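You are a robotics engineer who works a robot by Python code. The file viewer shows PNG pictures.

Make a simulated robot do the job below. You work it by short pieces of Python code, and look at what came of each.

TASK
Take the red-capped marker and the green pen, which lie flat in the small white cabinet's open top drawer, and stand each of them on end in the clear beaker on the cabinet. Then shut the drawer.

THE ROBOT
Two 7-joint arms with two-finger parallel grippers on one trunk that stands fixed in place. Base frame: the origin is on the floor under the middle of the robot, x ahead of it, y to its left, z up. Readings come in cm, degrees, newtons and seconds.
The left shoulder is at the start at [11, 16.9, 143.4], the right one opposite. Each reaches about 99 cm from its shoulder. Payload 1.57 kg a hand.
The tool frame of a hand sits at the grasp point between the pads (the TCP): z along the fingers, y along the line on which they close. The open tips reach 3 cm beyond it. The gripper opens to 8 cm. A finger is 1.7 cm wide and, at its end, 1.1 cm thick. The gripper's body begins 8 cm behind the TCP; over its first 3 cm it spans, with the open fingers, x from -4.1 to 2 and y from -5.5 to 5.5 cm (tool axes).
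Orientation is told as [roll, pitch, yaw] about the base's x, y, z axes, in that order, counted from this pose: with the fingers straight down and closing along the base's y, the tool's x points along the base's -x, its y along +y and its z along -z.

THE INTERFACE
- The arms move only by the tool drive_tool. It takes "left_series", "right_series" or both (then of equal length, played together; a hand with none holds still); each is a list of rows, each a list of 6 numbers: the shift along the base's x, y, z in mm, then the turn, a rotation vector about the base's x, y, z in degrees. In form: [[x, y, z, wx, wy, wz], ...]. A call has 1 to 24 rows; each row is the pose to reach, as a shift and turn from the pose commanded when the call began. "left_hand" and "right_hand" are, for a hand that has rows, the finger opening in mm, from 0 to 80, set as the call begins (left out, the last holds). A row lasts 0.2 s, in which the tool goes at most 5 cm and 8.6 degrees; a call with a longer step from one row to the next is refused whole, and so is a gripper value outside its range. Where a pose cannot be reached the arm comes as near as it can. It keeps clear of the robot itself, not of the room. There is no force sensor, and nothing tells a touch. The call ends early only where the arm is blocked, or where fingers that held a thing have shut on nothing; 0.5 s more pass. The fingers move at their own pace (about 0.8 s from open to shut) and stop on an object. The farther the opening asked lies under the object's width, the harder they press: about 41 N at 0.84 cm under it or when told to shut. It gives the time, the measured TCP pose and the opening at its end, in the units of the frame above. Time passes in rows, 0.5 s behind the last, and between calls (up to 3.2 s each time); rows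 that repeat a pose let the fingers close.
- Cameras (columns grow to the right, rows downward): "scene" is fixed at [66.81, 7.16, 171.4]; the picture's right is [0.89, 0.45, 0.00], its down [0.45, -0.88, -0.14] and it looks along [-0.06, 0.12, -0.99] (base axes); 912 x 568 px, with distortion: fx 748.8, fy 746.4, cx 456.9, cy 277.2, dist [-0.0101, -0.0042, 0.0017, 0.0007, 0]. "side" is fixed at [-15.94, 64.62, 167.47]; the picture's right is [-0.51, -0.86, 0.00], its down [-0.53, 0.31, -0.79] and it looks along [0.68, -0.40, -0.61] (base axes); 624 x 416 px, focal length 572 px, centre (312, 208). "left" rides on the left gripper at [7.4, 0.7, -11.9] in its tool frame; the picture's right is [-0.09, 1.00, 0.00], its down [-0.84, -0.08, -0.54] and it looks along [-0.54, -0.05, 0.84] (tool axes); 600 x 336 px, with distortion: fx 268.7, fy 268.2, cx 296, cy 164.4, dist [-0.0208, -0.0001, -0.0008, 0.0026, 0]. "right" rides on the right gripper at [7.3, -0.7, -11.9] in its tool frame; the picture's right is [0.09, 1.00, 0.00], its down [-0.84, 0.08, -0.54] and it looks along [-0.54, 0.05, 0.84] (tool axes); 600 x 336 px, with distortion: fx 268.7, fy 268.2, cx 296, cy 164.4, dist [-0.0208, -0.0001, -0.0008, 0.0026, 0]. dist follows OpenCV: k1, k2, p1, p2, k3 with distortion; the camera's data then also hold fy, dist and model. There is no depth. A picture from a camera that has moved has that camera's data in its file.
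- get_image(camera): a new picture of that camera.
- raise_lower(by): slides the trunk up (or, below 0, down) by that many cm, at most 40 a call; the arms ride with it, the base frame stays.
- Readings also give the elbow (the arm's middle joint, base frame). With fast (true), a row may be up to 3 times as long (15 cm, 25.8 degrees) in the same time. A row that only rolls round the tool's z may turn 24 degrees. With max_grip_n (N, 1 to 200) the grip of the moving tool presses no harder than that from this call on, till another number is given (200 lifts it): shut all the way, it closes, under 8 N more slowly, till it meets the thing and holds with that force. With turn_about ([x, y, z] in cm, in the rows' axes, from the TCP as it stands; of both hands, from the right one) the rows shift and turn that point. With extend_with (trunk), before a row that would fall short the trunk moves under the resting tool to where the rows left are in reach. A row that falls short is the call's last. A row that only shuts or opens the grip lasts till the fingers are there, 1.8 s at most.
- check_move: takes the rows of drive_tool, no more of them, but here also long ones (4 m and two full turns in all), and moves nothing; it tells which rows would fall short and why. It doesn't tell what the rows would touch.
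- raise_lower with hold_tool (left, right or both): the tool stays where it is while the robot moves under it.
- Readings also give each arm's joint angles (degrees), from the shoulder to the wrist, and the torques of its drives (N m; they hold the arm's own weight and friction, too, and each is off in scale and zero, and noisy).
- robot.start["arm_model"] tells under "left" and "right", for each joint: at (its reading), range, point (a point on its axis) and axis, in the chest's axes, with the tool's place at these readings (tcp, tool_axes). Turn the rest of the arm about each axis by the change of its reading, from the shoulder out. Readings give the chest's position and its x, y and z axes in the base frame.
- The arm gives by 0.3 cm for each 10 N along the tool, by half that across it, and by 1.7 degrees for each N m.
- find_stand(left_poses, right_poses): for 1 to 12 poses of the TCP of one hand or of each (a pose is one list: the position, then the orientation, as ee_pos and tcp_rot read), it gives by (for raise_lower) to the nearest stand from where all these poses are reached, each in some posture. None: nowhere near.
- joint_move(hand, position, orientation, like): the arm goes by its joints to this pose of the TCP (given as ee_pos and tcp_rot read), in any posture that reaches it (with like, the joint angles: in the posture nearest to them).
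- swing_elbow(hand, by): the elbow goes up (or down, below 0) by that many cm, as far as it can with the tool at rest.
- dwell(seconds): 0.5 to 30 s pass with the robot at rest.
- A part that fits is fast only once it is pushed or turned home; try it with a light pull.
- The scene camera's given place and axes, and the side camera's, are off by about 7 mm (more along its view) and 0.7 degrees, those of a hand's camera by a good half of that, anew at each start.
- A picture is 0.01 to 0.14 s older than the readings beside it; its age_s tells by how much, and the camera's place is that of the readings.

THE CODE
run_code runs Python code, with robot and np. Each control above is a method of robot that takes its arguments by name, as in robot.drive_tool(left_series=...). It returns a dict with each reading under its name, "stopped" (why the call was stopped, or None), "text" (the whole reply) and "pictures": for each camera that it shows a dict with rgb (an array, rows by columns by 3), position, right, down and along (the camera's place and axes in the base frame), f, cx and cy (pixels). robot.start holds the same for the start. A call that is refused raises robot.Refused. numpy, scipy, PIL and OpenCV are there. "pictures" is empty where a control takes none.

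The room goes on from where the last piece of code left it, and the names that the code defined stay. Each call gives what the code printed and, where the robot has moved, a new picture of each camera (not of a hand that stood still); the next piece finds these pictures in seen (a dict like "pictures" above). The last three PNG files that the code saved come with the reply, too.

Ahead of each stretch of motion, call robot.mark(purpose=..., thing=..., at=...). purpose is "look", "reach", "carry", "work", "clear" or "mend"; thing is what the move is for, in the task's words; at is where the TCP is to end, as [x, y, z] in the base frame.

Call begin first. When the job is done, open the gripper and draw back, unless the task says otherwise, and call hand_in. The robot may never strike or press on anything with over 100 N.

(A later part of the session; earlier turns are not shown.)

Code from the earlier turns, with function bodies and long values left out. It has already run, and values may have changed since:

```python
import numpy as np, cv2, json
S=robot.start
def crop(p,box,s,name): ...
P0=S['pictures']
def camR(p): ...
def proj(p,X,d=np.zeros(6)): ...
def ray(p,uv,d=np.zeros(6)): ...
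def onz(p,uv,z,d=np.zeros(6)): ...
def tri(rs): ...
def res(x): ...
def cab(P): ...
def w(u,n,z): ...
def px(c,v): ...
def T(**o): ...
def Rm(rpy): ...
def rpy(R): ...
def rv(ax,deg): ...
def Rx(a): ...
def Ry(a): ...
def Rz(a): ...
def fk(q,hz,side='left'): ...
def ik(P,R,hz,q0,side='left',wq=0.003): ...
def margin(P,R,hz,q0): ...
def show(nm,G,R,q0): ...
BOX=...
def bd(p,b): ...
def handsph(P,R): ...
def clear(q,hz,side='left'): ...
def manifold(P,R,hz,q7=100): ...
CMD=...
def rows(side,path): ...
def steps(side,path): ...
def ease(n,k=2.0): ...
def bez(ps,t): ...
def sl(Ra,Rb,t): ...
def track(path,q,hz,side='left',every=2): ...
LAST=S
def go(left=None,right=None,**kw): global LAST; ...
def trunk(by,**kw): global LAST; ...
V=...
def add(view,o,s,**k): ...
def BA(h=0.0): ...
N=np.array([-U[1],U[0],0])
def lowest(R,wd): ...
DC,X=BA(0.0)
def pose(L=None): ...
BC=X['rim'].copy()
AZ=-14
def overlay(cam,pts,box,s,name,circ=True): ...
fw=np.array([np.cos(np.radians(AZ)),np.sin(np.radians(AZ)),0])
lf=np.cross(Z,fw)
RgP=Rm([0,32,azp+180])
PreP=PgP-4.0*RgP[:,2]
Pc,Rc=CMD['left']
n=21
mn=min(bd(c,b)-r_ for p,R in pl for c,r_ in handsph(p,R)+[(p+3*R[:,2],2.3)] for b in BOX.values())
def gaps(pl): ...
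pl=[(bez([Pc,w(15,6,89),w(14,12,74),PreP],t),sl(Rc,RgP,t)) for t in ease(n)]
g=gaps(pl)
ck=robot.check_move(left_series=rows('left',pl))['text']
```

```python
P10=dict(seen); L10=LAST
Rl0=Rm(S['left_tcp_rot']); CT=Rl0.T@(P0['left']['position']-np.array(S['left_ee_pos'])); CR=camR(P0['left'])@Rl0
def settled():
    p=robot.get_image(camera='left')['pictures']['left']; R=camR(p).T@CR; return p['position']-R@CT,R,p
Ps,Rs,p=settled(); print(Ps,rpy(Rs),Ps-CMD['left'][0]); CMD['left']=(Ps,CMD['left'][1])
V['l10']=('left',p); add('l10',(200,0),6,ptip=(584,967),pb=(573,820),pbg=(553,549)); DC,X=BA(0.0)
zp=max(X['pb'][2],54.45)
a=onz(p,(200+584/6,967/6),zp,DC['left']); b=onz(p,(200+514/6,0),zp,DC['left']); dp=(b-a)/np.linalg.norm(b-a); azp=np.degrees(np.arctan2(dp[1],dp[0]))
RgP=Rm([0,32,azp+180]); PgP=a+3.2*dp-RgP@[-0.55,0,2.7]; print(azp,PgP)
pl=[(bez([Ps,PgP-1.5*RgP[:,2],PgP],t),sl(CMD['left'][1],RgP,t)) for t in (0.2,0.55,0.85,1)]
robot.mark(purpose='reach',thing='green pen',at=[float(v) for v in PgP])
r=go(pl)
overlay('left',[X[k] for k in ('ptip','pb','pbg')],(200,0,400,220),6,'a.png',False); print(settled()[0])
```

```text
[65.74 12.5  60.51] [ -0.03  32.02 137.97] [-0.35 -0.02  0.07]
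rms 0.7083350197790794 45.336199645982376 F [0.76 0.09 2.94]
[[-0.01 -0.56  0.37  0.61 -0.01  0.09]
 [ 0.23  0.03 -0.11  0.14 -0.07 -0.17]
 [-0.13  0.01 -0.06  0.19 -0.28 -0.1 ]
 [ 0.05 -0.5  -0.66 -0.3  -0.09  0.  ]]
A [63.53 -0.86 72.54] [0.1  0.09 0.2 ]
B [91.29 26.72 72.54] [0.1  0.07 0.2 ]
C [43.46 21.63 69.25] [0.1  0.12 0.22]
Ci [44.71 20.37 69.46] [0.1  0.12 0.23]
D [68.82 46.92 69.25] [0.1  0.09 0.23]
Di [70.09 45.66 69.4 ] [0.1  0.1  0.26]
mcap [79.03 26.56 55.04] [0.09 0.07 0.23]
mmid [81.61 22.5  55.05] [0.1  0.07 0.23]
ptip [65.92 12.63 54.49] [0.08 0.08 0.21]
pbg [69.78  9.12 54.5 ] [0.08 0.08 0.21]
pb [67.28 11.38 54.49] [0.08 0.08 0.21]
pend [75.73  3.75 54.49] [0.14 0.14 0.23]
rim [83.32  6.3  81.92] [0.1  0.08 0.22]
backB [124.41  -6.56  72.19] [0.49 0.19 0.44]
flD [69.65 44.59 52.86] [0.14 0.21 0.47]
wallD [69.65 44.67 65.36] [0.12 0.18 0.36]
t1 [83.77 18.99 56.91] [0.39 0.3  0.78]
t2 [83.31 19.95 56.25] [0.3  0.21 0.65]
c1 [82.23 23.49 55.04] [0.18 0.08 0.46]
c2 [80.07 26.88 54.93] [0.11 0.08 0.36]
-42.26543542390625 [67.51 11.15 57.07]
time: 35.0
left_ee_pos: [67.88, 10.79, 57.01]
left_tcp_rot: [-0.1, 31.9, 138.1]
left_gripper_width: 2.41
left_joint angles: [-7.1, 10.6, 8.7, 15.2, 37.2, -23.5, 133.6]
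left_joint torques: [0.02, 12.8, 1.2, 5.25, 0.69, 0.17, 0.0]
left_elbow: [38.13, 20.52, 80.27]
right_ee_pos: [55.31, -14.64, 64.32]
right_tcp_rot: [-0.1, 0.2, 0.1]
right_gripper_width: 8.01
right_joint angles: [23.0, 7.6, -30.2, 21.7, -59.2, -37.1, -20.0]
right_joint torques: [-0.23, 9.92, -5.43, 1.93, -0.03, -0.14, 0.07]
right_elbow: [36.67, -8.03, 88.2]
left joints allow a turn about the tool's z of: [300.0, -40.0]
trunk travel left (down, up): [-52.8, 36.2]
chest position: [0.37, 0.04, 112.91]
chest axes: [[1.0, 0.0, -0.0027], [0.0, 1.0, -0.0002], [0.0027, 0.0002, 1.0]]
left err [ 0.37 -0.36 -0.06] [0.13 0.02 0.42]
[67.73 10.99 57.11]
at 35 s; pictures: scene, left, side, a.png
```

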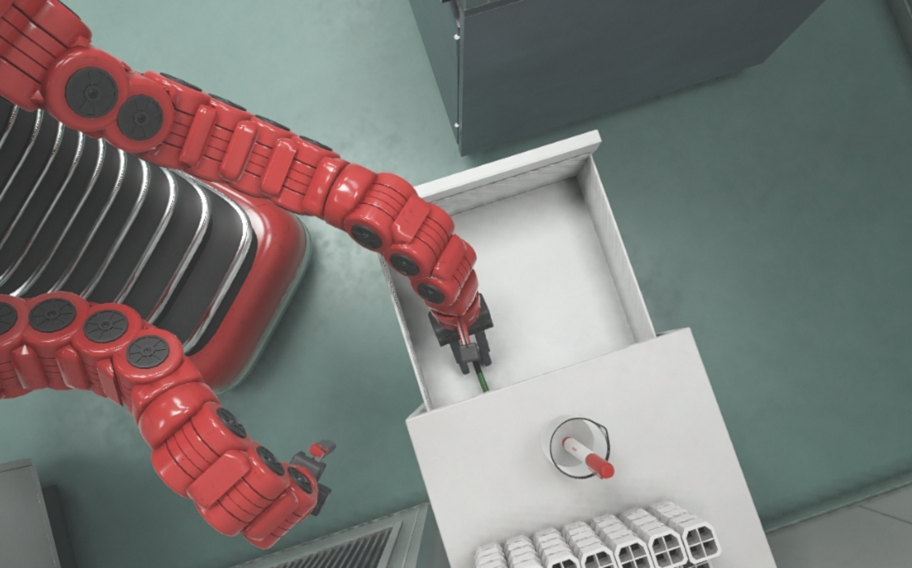

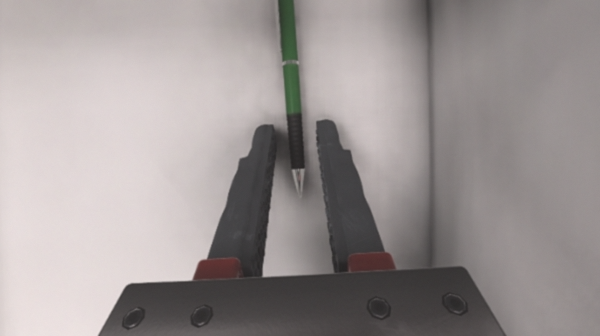

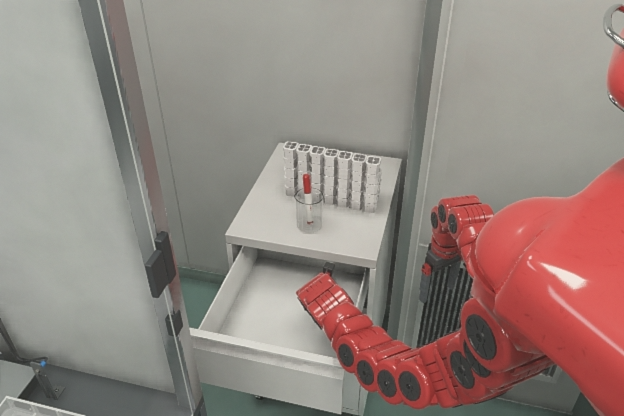

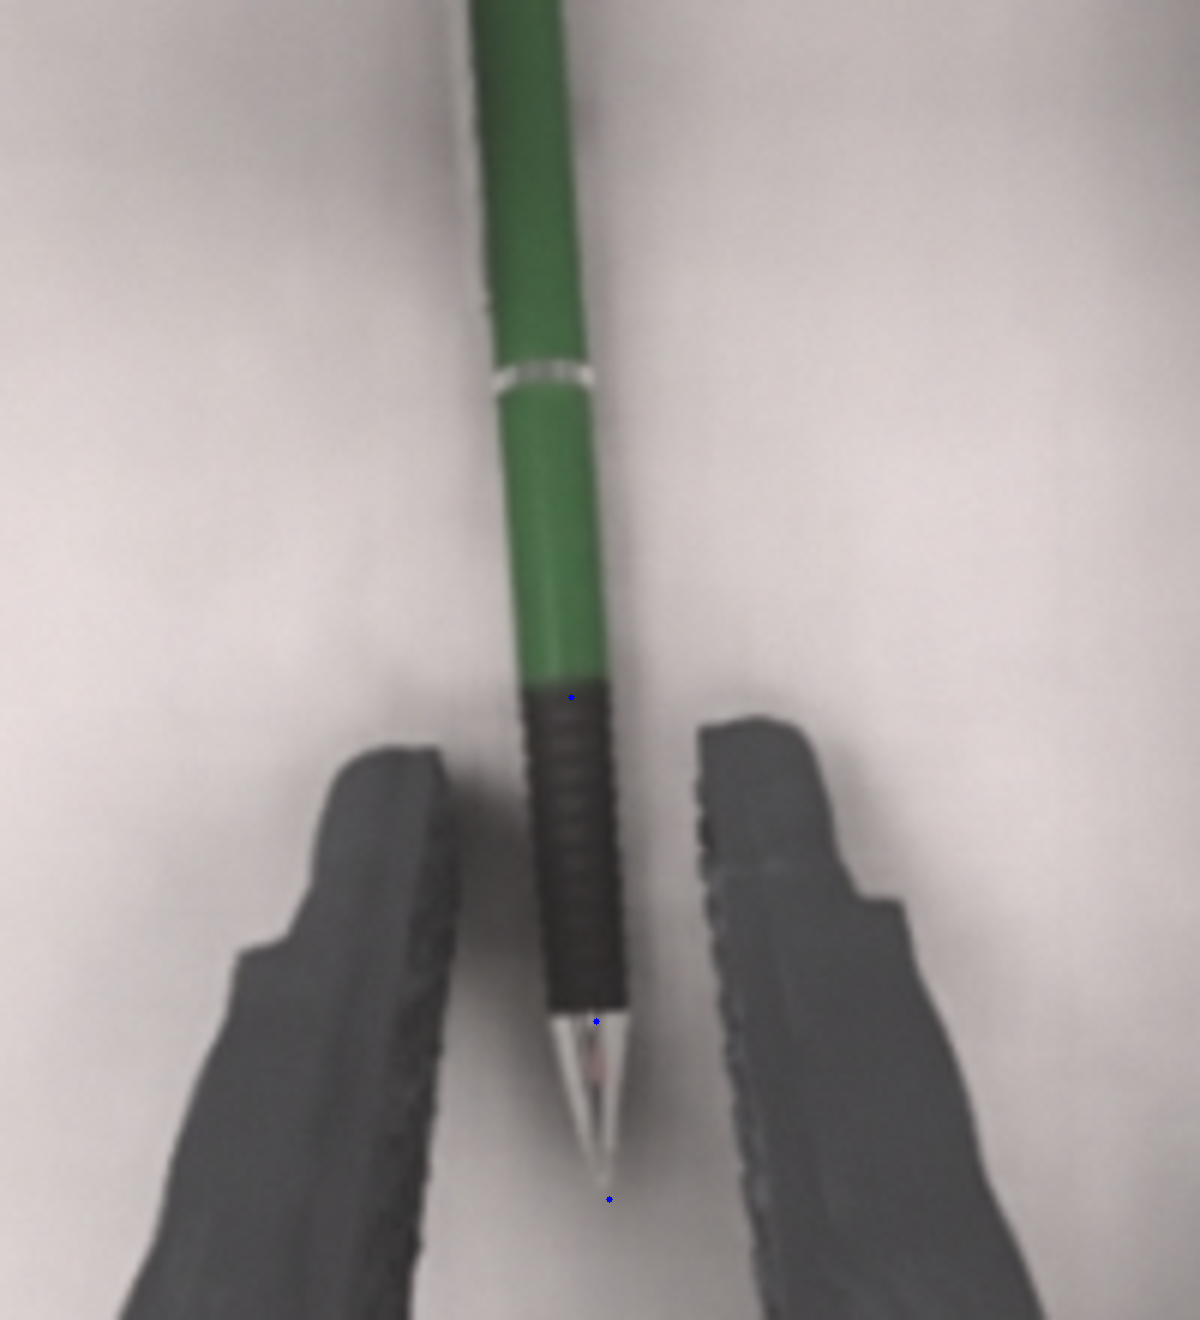

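```python
robot.mark(purpose='reach',thing='green pen',at=[float(v) for v in PgP])
r=go([(PgP,RgP)],left_hand=0,max_grip_n=22)
overlay('left',[],(200,0,400,220),6,'a.png',False); print(settled()[0])
```

```text
time: 36.5
left_ee_pos: [67.86, 10.99, 57.11]
left_tcp_rot: [-0.2, 31.9, 137.7]
left_gripper_width: 0.84
left_joint angles: [-7.0, 10.7, 8.6, 15.2, 37.2, -23.5, 133.3]
left_joint torques: [-0.2, 12.82, 1.45, 0.54, 0.53, -0.26, -0.02]
left_elbow: [38.25, 20.52, 80.12]
right_ee_pos: [55.31, -14.64, 64.31]
right_tcp_rot: [-0.1, 0.2, 0.1]
right_gripper_width: 8.01
right_joint angles: [23.0, 7.6, -30.2, 21.7, -59.2, -37.1, -20.0]
right_joint torques: [-0.31, 10.48, -5.79, 2.37, -0.05, -0.22, 0.1]
right_elbow: [36.67, -8.03, 88.2]
left joints allow a turn about the tool's z of: [300.0, -40.0]
trunk travel left (down, up): [-52.8, 36.2]
chest position: [0.37, 0.04, 112.91]
chest axes: [[1.0, 0.0, -0.0027], [0.0, 1.0, -0.0002], [0.0027, 0.0002, 1.0]]
left err [ 0.35 -0.16  0.04] [ 0.19 -0.04  0.07]
[67.82 11.05 57.09]
at 36 s; pictures: scene, left, side, a.png
```

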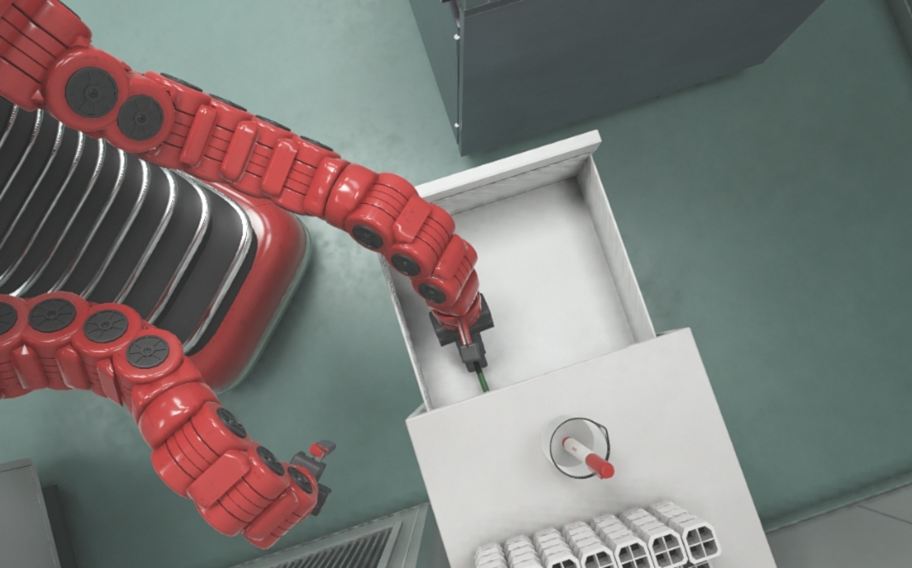

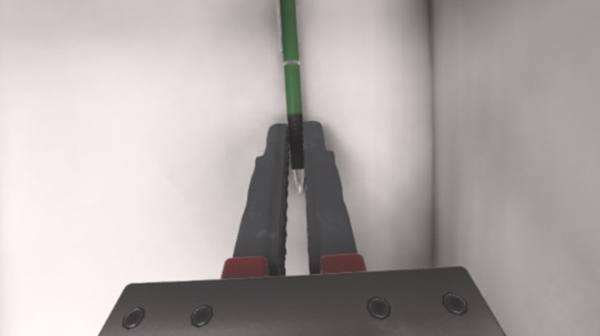

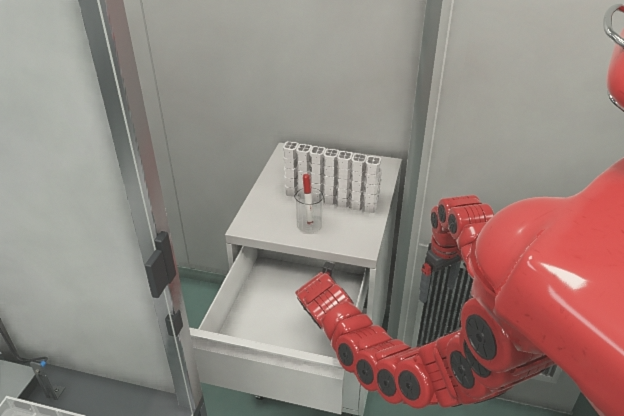

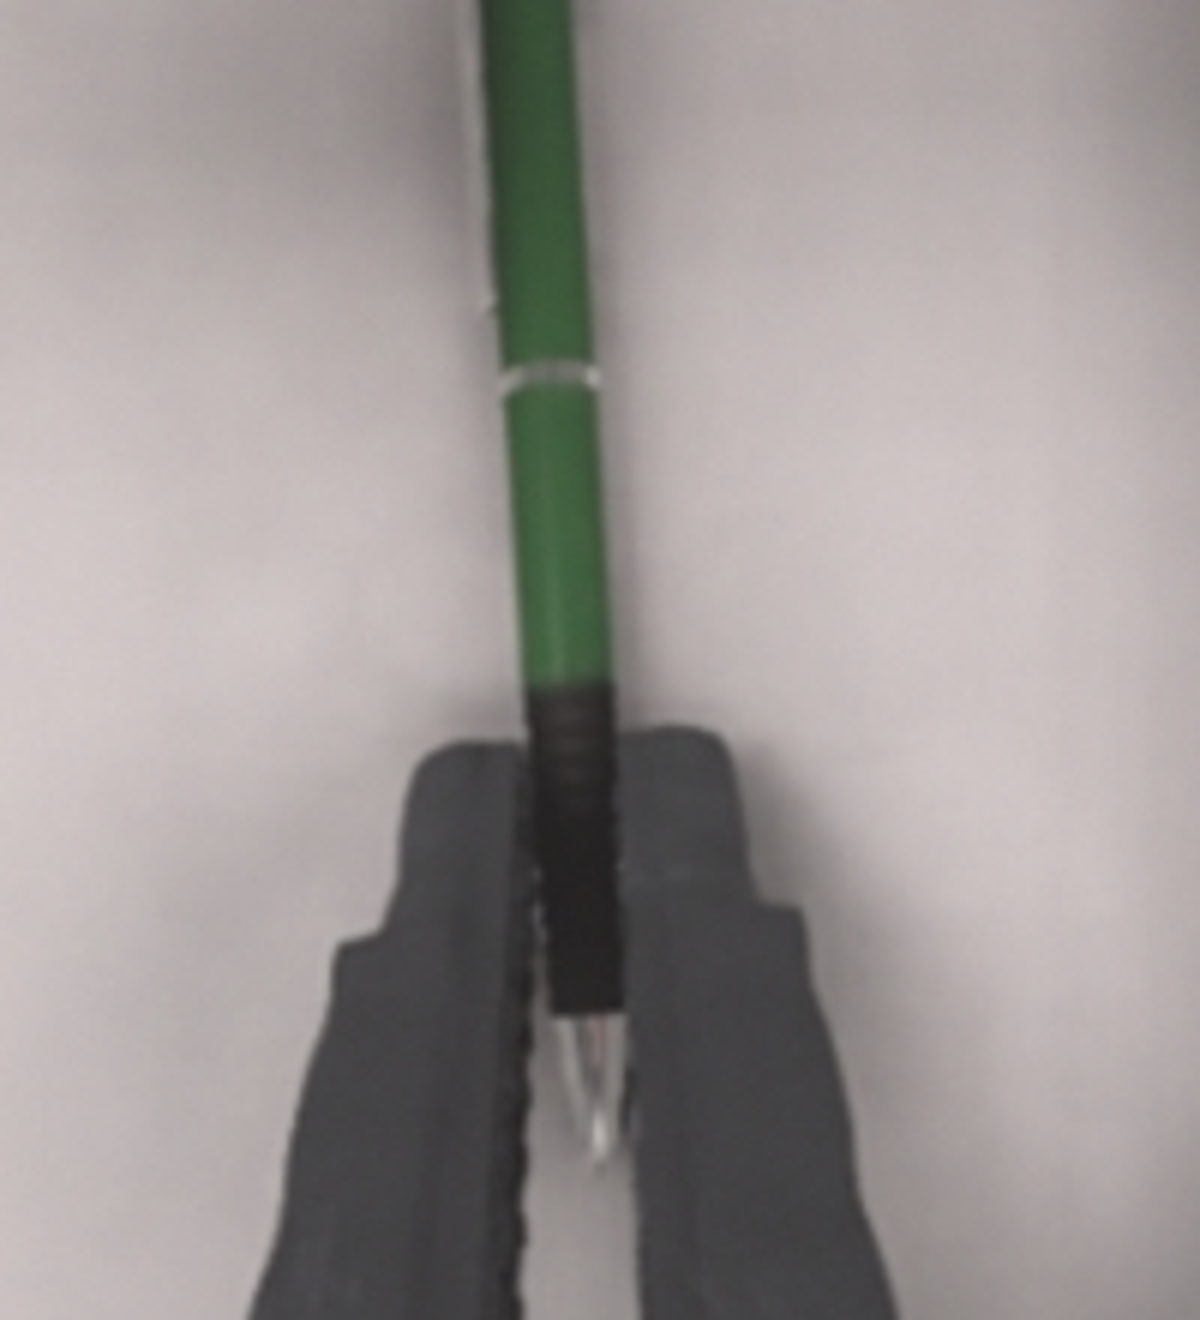

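```python
Ps,Rs,p=settled()
a=onz(p,(200+604/6,1193/6),54.62,DC['left']); b=onz(p,(200+527/6,0),54.62,DC['left'])
topP=Rs.T@(a-Ps); dP=Rs.T@(b-a); dP/=np.linalg.norm(dP); LP=14.2; footP=topP+LP*dP; print(topP,dP,footP,cab(Ps+Rs@footP))
CMD['left']=(PgP+[0.25,-0.12,0.02],RgP); Pc,Rc=CMD['left']
FT=np.r_[BC[:2],0]-1.75*fw-0.5*lf
RabP=Rm([0,-58,AZ]); PabP=FT+[0,0,85.0]-RabP@footP
W2=w(16,15.0,72); R2=sl(Rc,RabP,0.12)
pl1=[(bez([Pc,Pc+[0,0,3]+2*N,w(14,16,65),W2],t),sl(Rc,R2,max(0,(t-.35)/.65))) for t in ease(10,2.5)]
pl2=[(bez([W2,w(19,13,86),w(17,3,98),PabP],t),sl(R2,RabP,t)) for t in ease(20)]
print(steps('left',pl1+pl2)); q=track(pl1+pl2,LAST['left_joint angles'],112.8)
print([cab(p+r@footP).round(1).tolist() for p,r in pl1+pl2])
print(robot.check_move(left_series=rows('left',pl1+pl2[1::2]))['text'])
```

```text
[-3.3  -0.03  0.86] [0.85 0.01 0.53] [8.75 0.15 8.37] [11.89 -6.37 54.62]
(np.float64(2.753837294997743), np.float64(7.827880608789249))
0 [11.4  5.7 57.3] [ -7.  11.   9.  15.  38. -24. 133.] 0.0 [(6.7, 'front', 9), (2.4, 'sideA', 2)]
2 [11.8  7.8 59.5] [ -4.  10.  10.  18.  39. -26. 135.] 0.0 [(7.6, 'front', 9), (3.4, 'sideA', 2)]
4 [12.9 11.4 63. ] [  1.   9.  11.  21.  43. -29. 134.] 0.0 [(8.8, 'front', 12), (6.2, 'sideA', 2)]
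6 [14.5 14.3 67.4] [  5.   9.  13.  24.  46. -32. 130.] 0.0 [(12.3, 'front', 12), (6.4, 'front', 3)]
8 [15.8 15.1 71.5] [  7.  10.  14.  25.  48. -34. 128.] 0.0 [(14.6, 'front', 8), (9.2, 'front', 3)]
10 [16.1 14.9 72.6] [  6.  10.  15.  25.  48. -34. 126.] 0.0 [(15.1, 'front', 8), (10.3, 'front', 3)]
12 [16.8 14.  76.6] [  4.  11.  16.  26.  49. -36. 119.] 0.0 [(16.6, 'front', 7), (14.5, 'front', 2)]
14 [17.3 12.6 80.9] [  1.  12.  19.  27.  49. -36. 109.] 0.0 [(17.6, 'front', 7), (17.6, 'top', 6)]
16 [17.6 10.7 84.9] [ -3.  14.  21.  27.  49. -37.  98.] 0.0 [(18.7, 'front', 7), (17.8, 'beaker', 6)]
18 [17.6  8.4 88.5] [ -8.  15.  23.  27.  48. -36.  86.] 0.0 [(19.8, 'front', 7), (17.4, 'beaker', 6)]
20 [17.5  5.9 91.6] [-13.  15.  25.  27.  47. -35.  73.] 0.0 [(20.6, 'front', 6), (17.3, 'beaker', 6)]
22 [17.2  3.1 94. ] [-18.  16.  27.  26.  46. -34.  58.] 0.0 [(21.1, 'front', 6), (17.3, 'beaker', 6)]
24 [16.9  0.2 95.8] [-23.  16.  28.  25.  44. -32.  42.] 0.0 [(21.4, 'front', 6), (17.2, 'beaker', 6)]
26 [16.6 -2.7 96.8] [-27.  17.  28.  23.  42. -30.  25.] 0.0 [(21.5, 'front', 6), (16.9, 'beaker', 6)]
28 [16.4 -5.3 96.9] [-29.  17.  27.  22.  41. -27.   9.] 0.0 [(21.5, 'front', 7), (16.2, 'beaker', 6)]
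29 [16.4 -5.6 96.9] [-29.  17.  27.  21.  41. -27.   7.] 0.0 [(21.5, 'front', 7), (16.1, 'beaker', 6)]
[[11.8, -6.2, 54.9], [11.9, -5.5, 55.6], [12.2, -4.0, 57.1], [12.7, -2.3, 58.7], [12.9, -0.4, 60.4], [13.2, 1.3, 62.3], [13.6, 2.6, 64.4], [14.0, 3.4, 66.6], [14.3, 3.5, 68.1], [14.4, 3.5, 68.6], [14.3, 3.5, 69.0], [14.1, 3.4, 70.4], [13.8, 3.2, 72.1], [13.5, 3.0, 73.7], [13.3, 2.7, 75.1], [13.1, 2.4, 76.5], [13.0, 2.0, 77.8], [12.9, 1.6, 79.0], [13.0, 1.1, 80.1], [13.1, 0.5, 81.0], [13.3, -0.1, 81.9], [13.5, -0.8, 82.7], [13.9, -1.5, 83.4], [14.4, -2.4, 83.9], [14.9, -3.3, 84.4], [15.6, -4.3, 84.7], [16.2, -5.3, 85.0], [17.0, -6.5, 85.0], [17.6, -7.3, 85.0], [17.8, -7.7, 85.0]]
every row is in reach
at 36 s; pictures: scene, side
```

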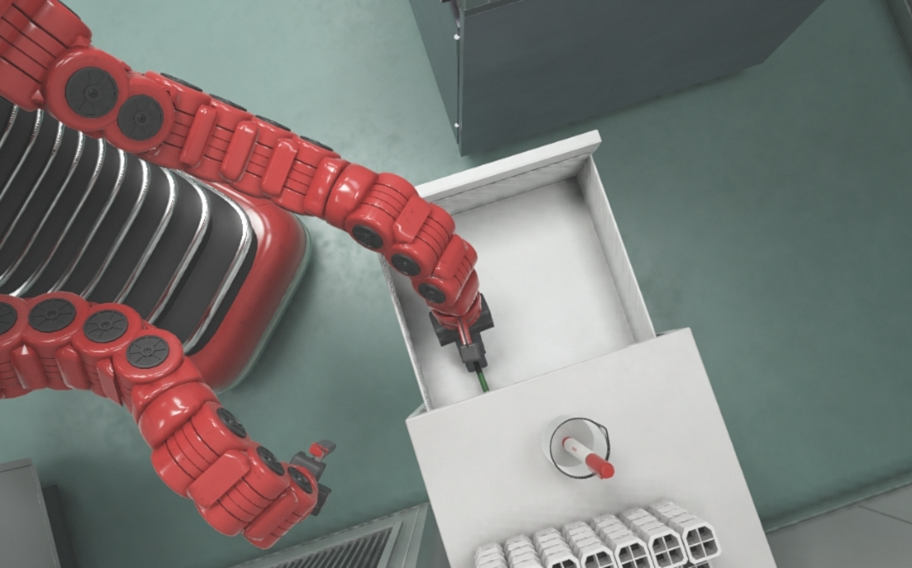

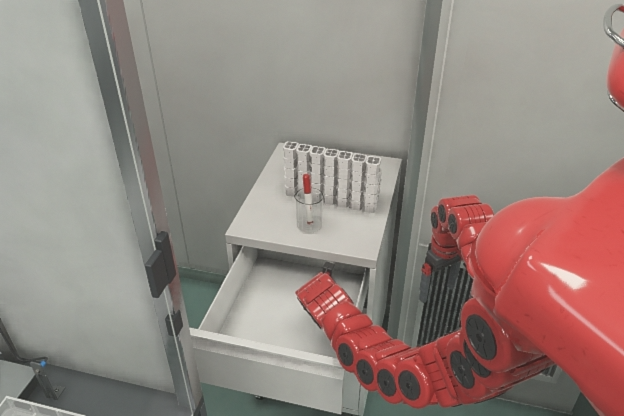

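```python
robot.mark(purpose='carry',thing='green pen',at=[float(v) for v in W2])
r=go(pl1)
Pm,Rr,_=settled(); ax=[Pm+Rr@(topP+dP*l) for l in (0,5.2,13.2,14.2)]
overlay('left',ax,(200,0,400,220),6,'a.png',False); overlay('scene',ax,(430,260,560,400),8,'b.png',False); overlay('side',ax,(260,200,380,300),8,'c.png',False)
```

```text
time: 38.8
left_ee_pos: [64.48, 21.08, 71.91]
left_tcp_rot: [-14.5, 26.6, 117.1]
left_gripper_width: 0.84
left_joint angles: [7.0, 9.7, 14.5, 25.4, 49.1, -34.1, 127.9]
left_joint torques: [0.31, 12.42, 1.14, 2.96, 0.54, 0.5, -0.02]
left_elbow: [35.69, 29.23, 85.76]
right_ee_pos: [55.31, -14.62, 64.32]
right_tcp_rot: [-0.1, 0.2, 0.1]
right_gripper_width: 8.01
right_joint angles: [23.0, 7.7, -30.2, 21.7, -59.3, -37.1, -20.0]
right_joint torques: [-0.04, 9.73, -5.55, 1.93, -0.08, -0.12, 0.11]
right_elbow: [36.67, -8.03, 88.2]
left joints allow a turn about the tool's z of: [300.0, -80.0]
trunk travel left (down, up): [-52.8, 36.2]
chest position: [0.36, 0.07, 112.87]
chest axes: [[1.0, 0.0, -0.0026], [0.0, 1.0, -0.0005], [0.0026, 0.0005, 1.0]]
left err [ 0.15  0.05 -0.09] [-0.22 -0.26 -0.1 ]
at 39 s; pictures: scene, left, side, a.png, b.png, c.png
```

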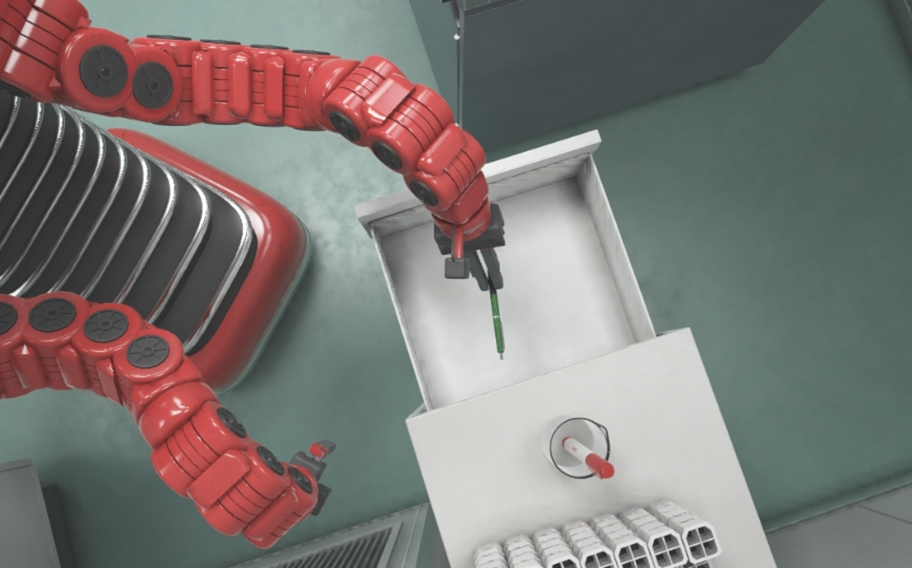

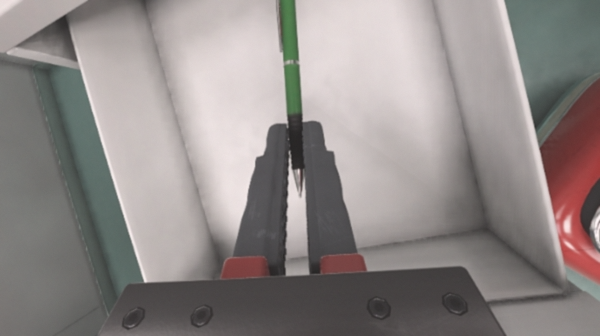

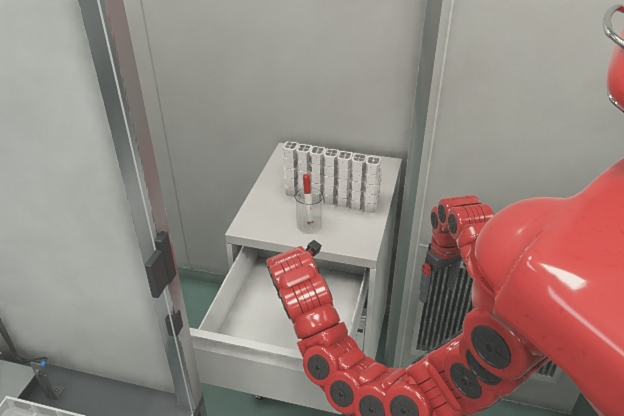

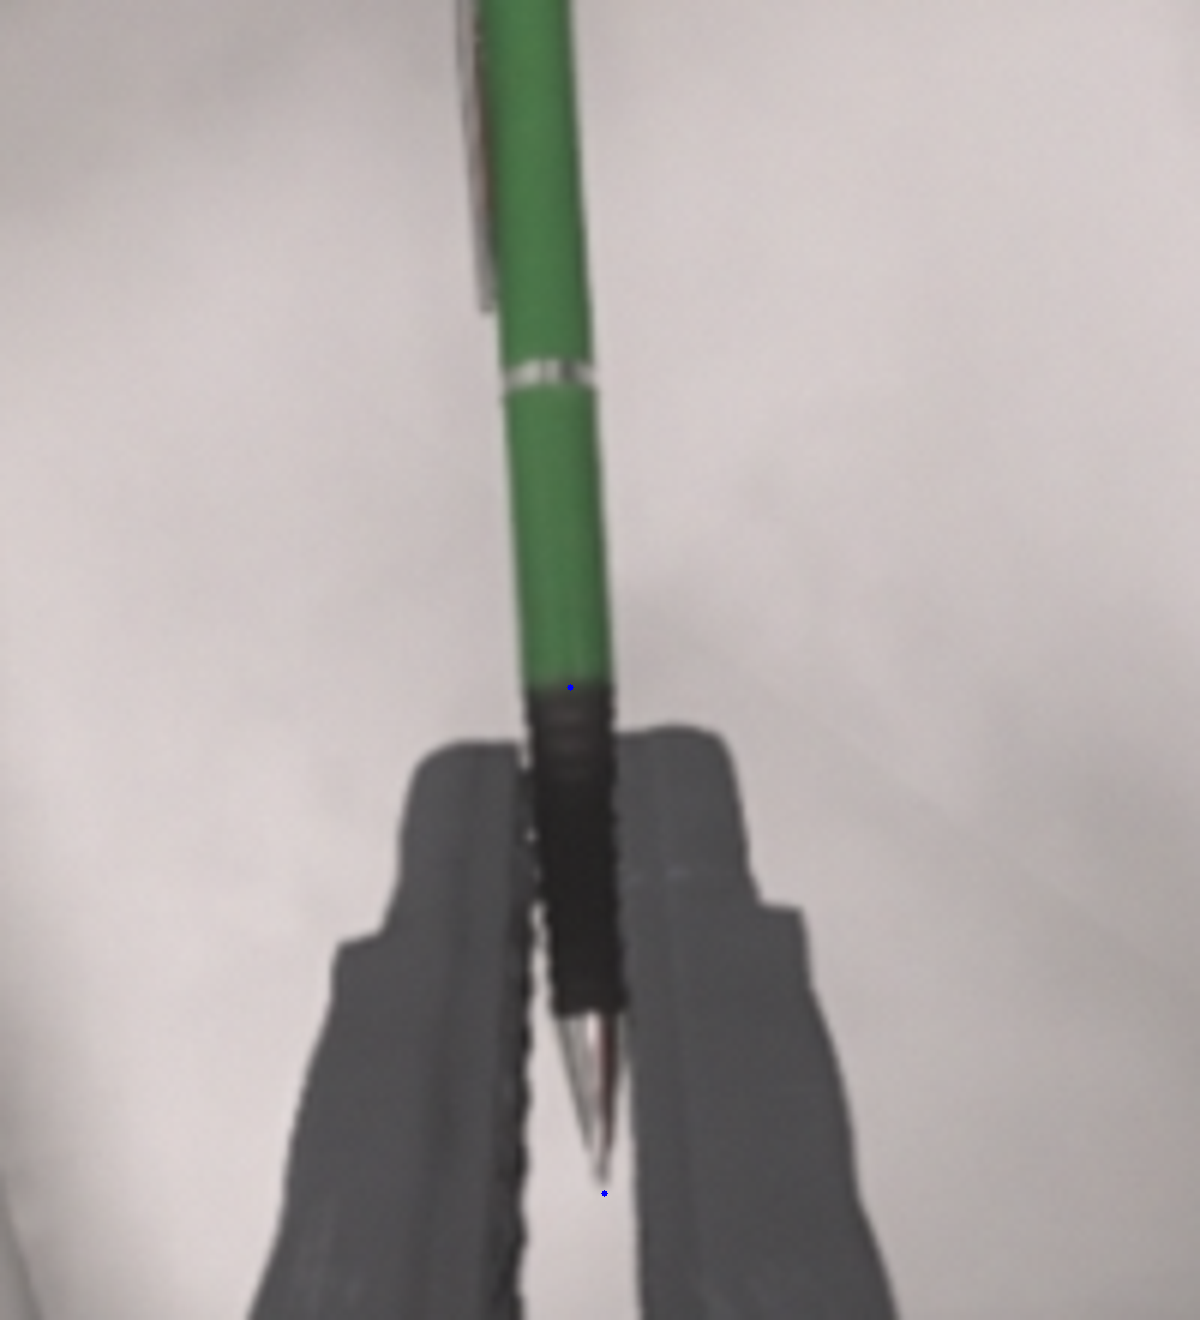

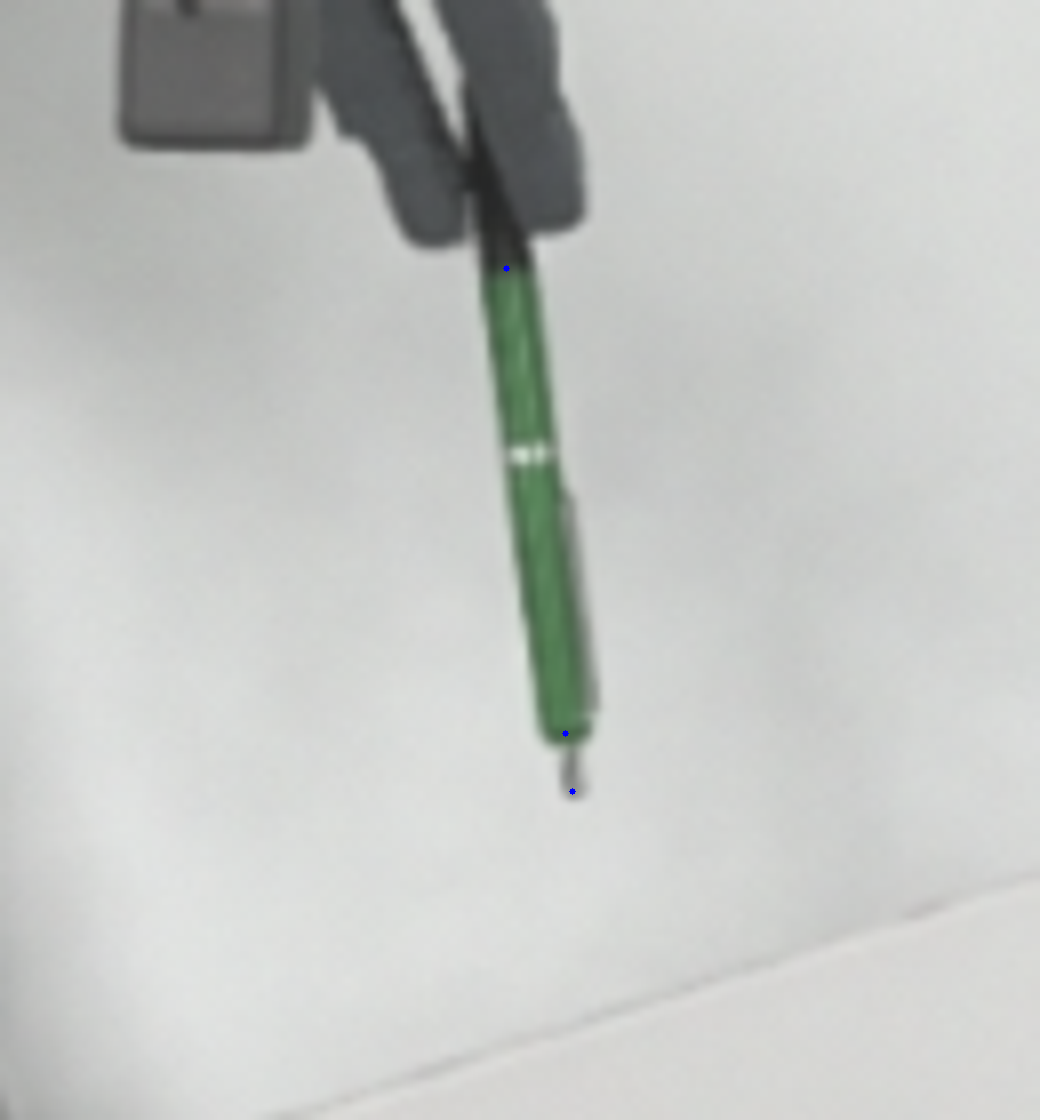

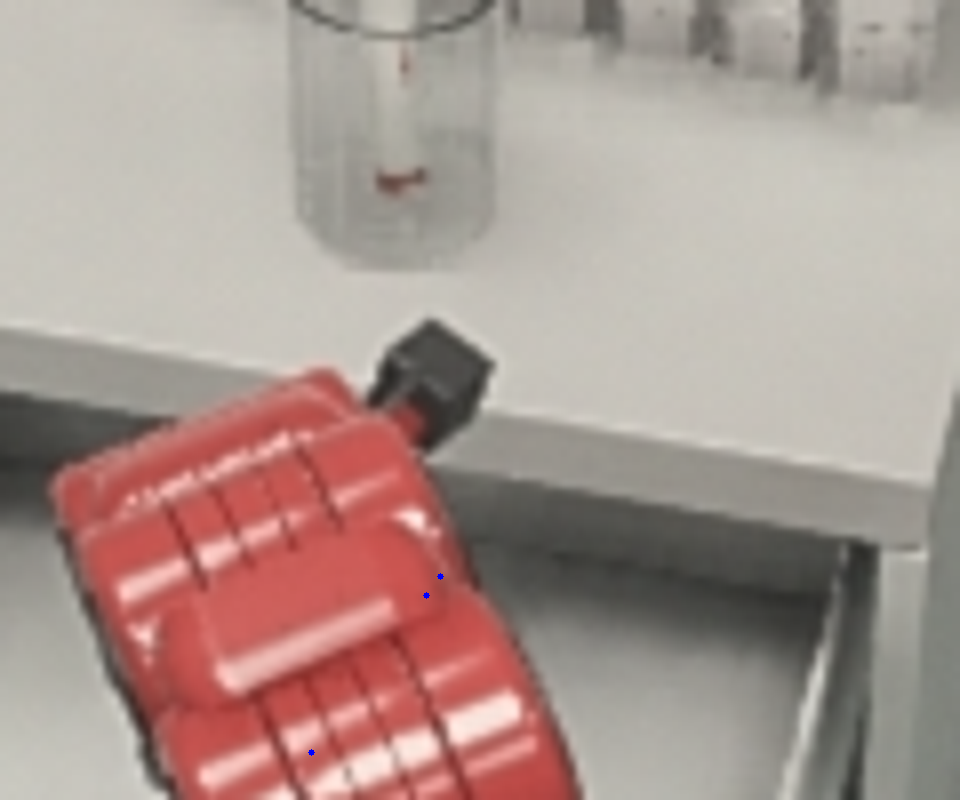

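```python
footP=topP+14.3*dP
ck=robot.check_move(left_series=rows('left',pl2))['text']; print(ck)
if ck.startswith('every'):
    robot.mark(purpose='carry',thing='green pen',at=[float(v) for v in PabP])
    r=go(pl2)
    Pm,Rr,_=settled(); ax=[Pm+Rr@(topP+dP*l) for l in (0,5.2,13.3,14.3)]; print(Pm-CMD['left'][0],ax[-1],FT)
    overlay('left',ax,(200,0,400,220),5,'a.png'); overlay('scene',ax,(500,380,680,520),6,'b.png'); overlay('side',ax,(260,110,380,250),7,'c.png')
```

```text
every row is in reach
time: 43.2
left_ee_pos: [79.39, 6.52, 96.89]
left_tcp_rot: [-0.3, -58.0, -13.6]
left_gripper_width: 0.84
left_joint angles: [-29.5, 17.2, 27.0, 21.6, 41.1, -27.3, 7.5]
left_joint torques: [0.28, 13.47, 3.3, 2.58, -0.25, 0.66, 0.01]
left_elbow: [44.29, 17.44, 98.25]
right_ee_pos: [55.31, -14.65, 64.31]
right_tcp_rot: [-0.1, 0.2, 0.1]
right_gripper_width: 8.01
right_joint angles: [22.5, 7.7, -29.9, 21.8, -58.9, -37.2, -20.0]
right_joint torques: [0.13, 9.95, -5.5, 2.01, -0.07, -0.08, 0.11]
right_elbow: [36.59, -8.25, 88.25]
left joints allow a turn about the tool's z of: [170.0, -160.0]
trunk travel left (down, up): [-52.8, 36.2]
chest position: [0.39, 0.02, 112.86]
chest axes: [[1.0, 0.0, -0.0029], [0.0, 1.0, 0.0], [0.0029, 0.0, 1.0]]
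left err [ 0.21 -0.19  0.04] [-0.15  0.04  0.15]
[ 0.25 -0.15  0.12] [81.85  6.1  85.02] [81.6   6.26  0.  ]
at 43 s; pictures: scene, left, side, a.png, b.png, c.png
```

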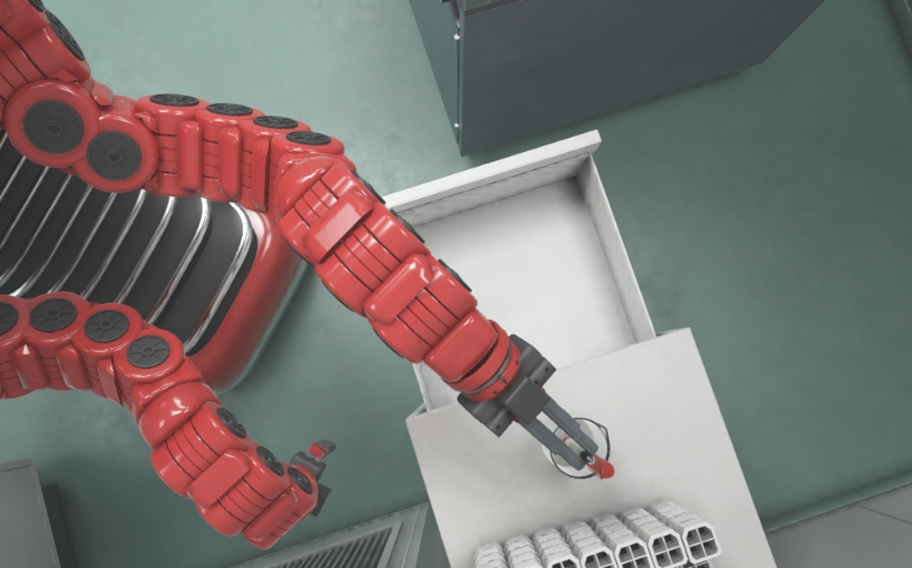

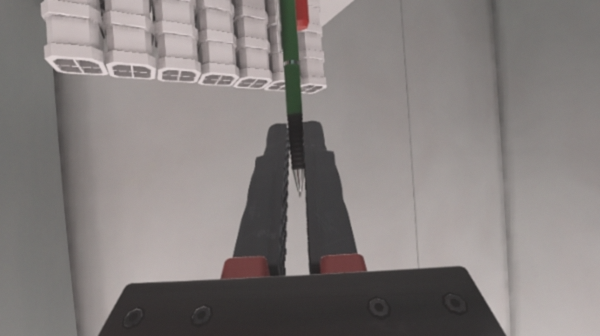

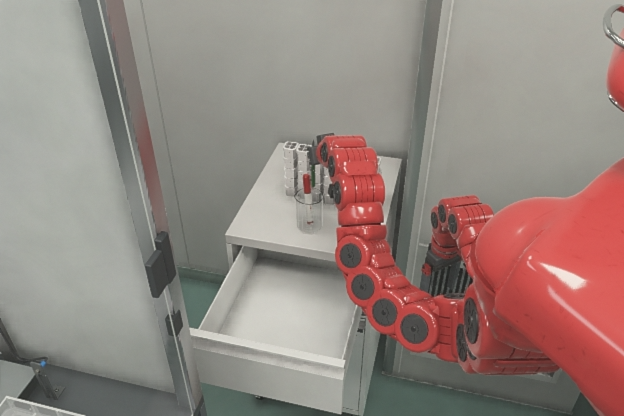

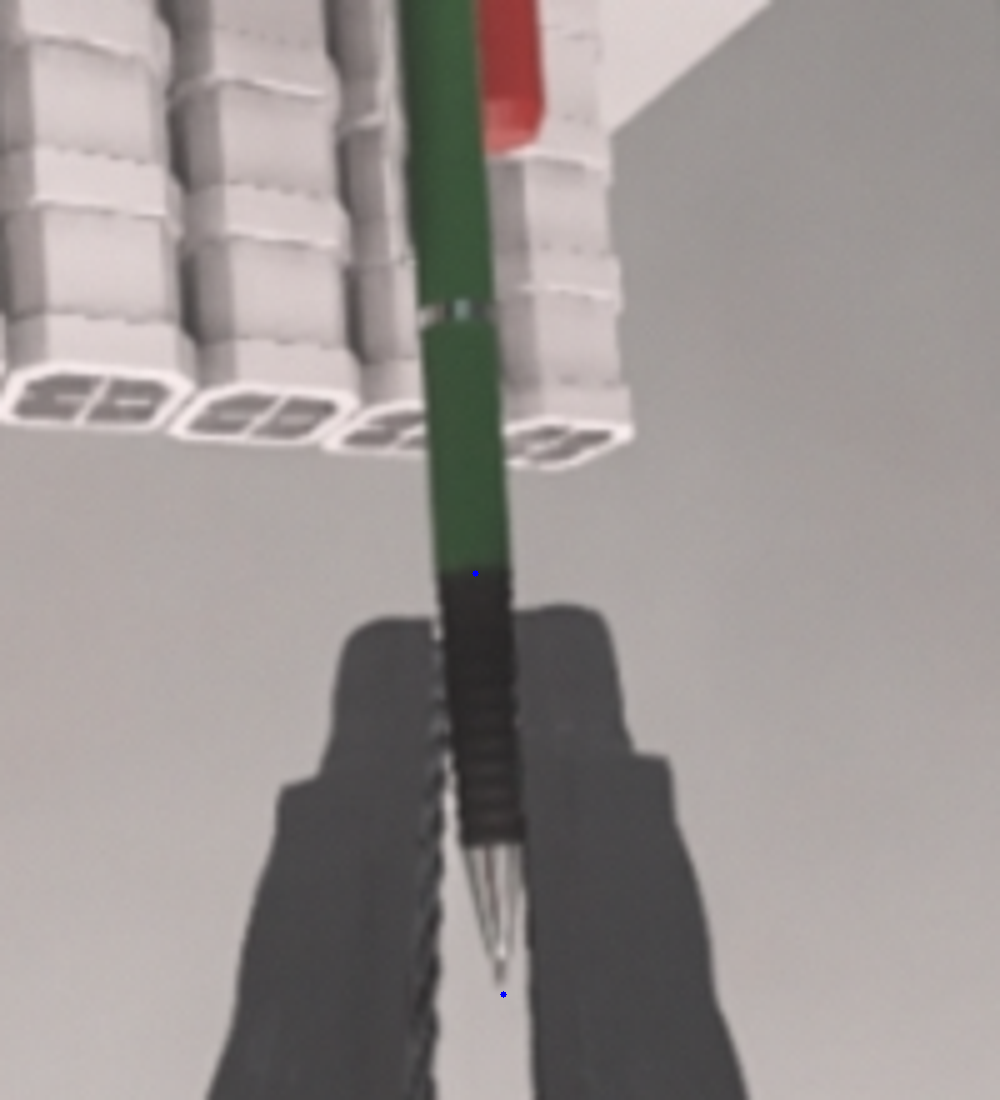

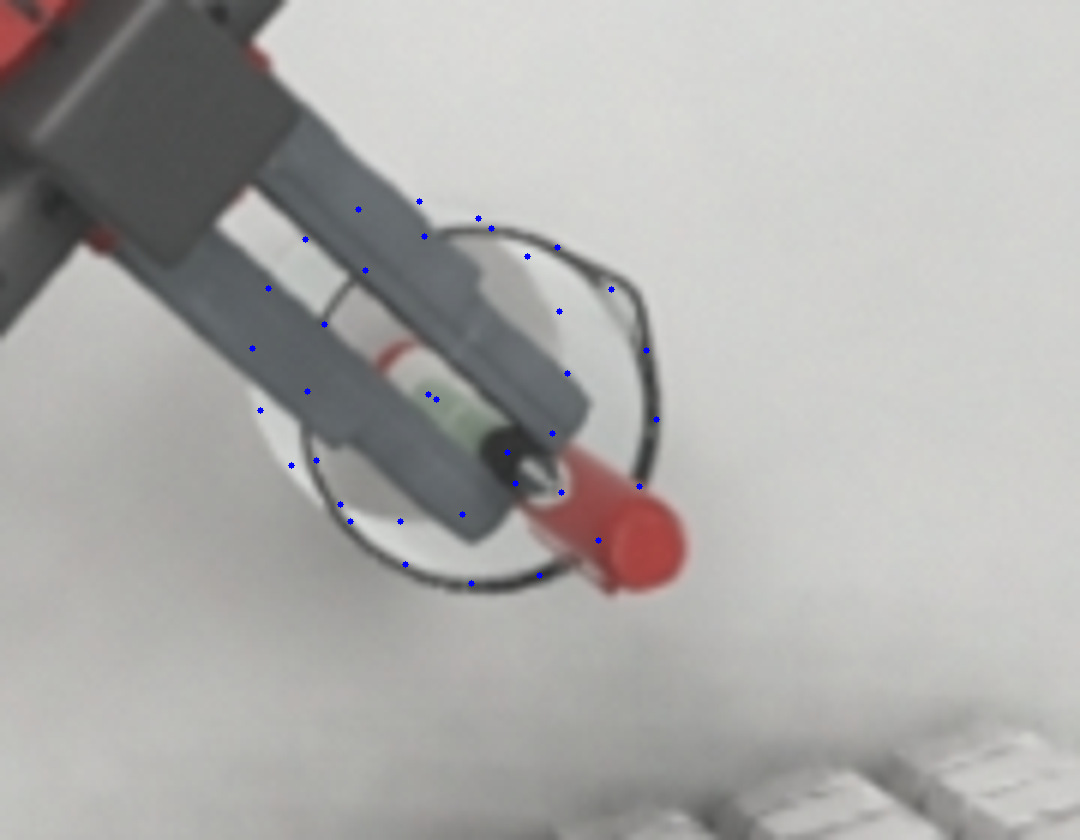

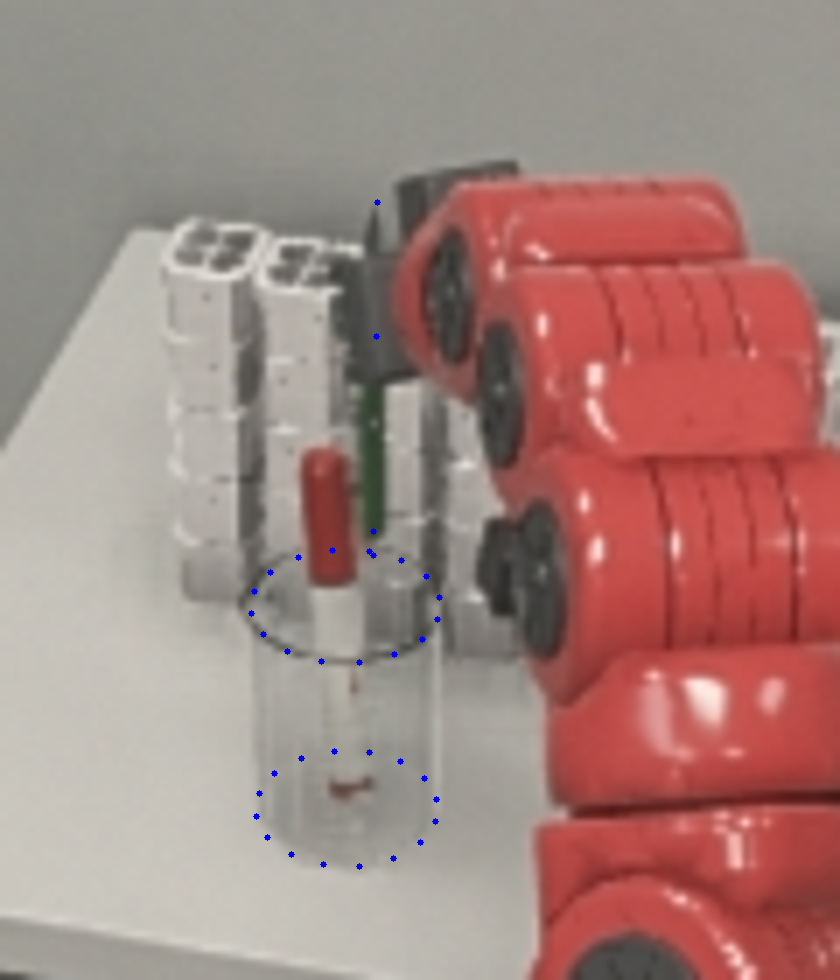

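```python
CMD['left']=(CMD['left'][0]+[0.23,-0.16,0.08],CMD['left'][1]); BC=np.array([83.35,6.29,82.1])
Pc,Rc=CMD['left']; f0=Pc+Rc@footP; f1=np.array([81.55,6.1,73.05])
Re=rv(fw,-7)@Rm([0,-55,AZ])
pl=[]
for t in ease(10,3):
    R=sl(Rc,Re,t); pl.append((f0+(f1-f0)*t-R@footP,R))
Pe=pl[-1][0]
fp=[Pe+Re@[.85,y,z] for y in (-2.2,-1.5,-1,1,1.5,2.2) for z in np.linspace(-3,3,25)]
gap=min(np.hypot(np.linalg.norm(q_[:2]-BC[:2])-3.4,max(q_[2]-82.1,0)) for q_ in fp); print('finger-rim gap',gap,min(q_[2] for q_ in fp),'pen top',Pe+Re@topP)
ck=robot.check_move(left_series=rows('left',pl))['text']; print(ck)
if ck.startswith('every') and gap>0.3:
    robot.mark(purpose='carry',thing='green pen',at=[float(v) for v in Pe])
    r=go(pl)
    Pm,Rr,_=settled(); ax=[Pm+Rr@(topP+dP*l) for l in (0,5.2,13.3,14.3)]; print(Pm-CMD['left'][0],ax[-1])
    overlay('left',ax,(200,0,400,220),5,'a.png'); overlay('scene',ax,(500,380,680,520),6,'b.png'); overlay('side',ax,(260,110,380,250),7,'c.png')
```

```text
finger-rim gap 0.46381170686750817 82.3755707618193 pen top [82.67  7.43 87.24]
every row is in reach
time: 45.6
left_ee_pos: [79.9, 7.94, 84.97]
left_tcp_rot: [-12.1, -54.6, -4.2]
left_gripper_width: 0.84
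left_joint angles: [-25.4, 14.0, 23.3, 19.4, 43.7, -22.4, 4.5]
left_joint torques: [0.53, 9.51, 3.0, 0.08, 0.16, -1.11, 0.05]
left_elbow: [43.01, 19.5, 91.15]
right_ee_pos: [55.3, -14.64, 64.32]
right_tcp_rot: [-0.1, 0.1, 0.1]
right_gripper_width: 8.01
right_joint angles: [22.5, 7.7, -29.9, 21.8, -58.9, -37.2, -20.0]
right_joint torques: [-0.06, 10.04, -5.2, 2.59, 0.01, -0.08, 0.15]
right_elbow: [36.59, -8.25, 88.25]
left joints allow a turn about the tool's z of: [170.0, -170.0]
trunk travel left (down, up): [-52.8, 36.2]
chest position: [0.37, 0.03, 112.87]
chest axes: [[1.0, 0.0, -0.0027], [0.0, 1.0, -0.0001], [0.0027, 0.0001, 1.0]]
left err [-0.2   0.11 -0.07] [-0.02 -0.2  -0.09]
[-0.2   0.14  0.07] [81.43  6.24 73.13]
at 46 s; pictures: scene, left, side, a.png, b.png, c.png
```

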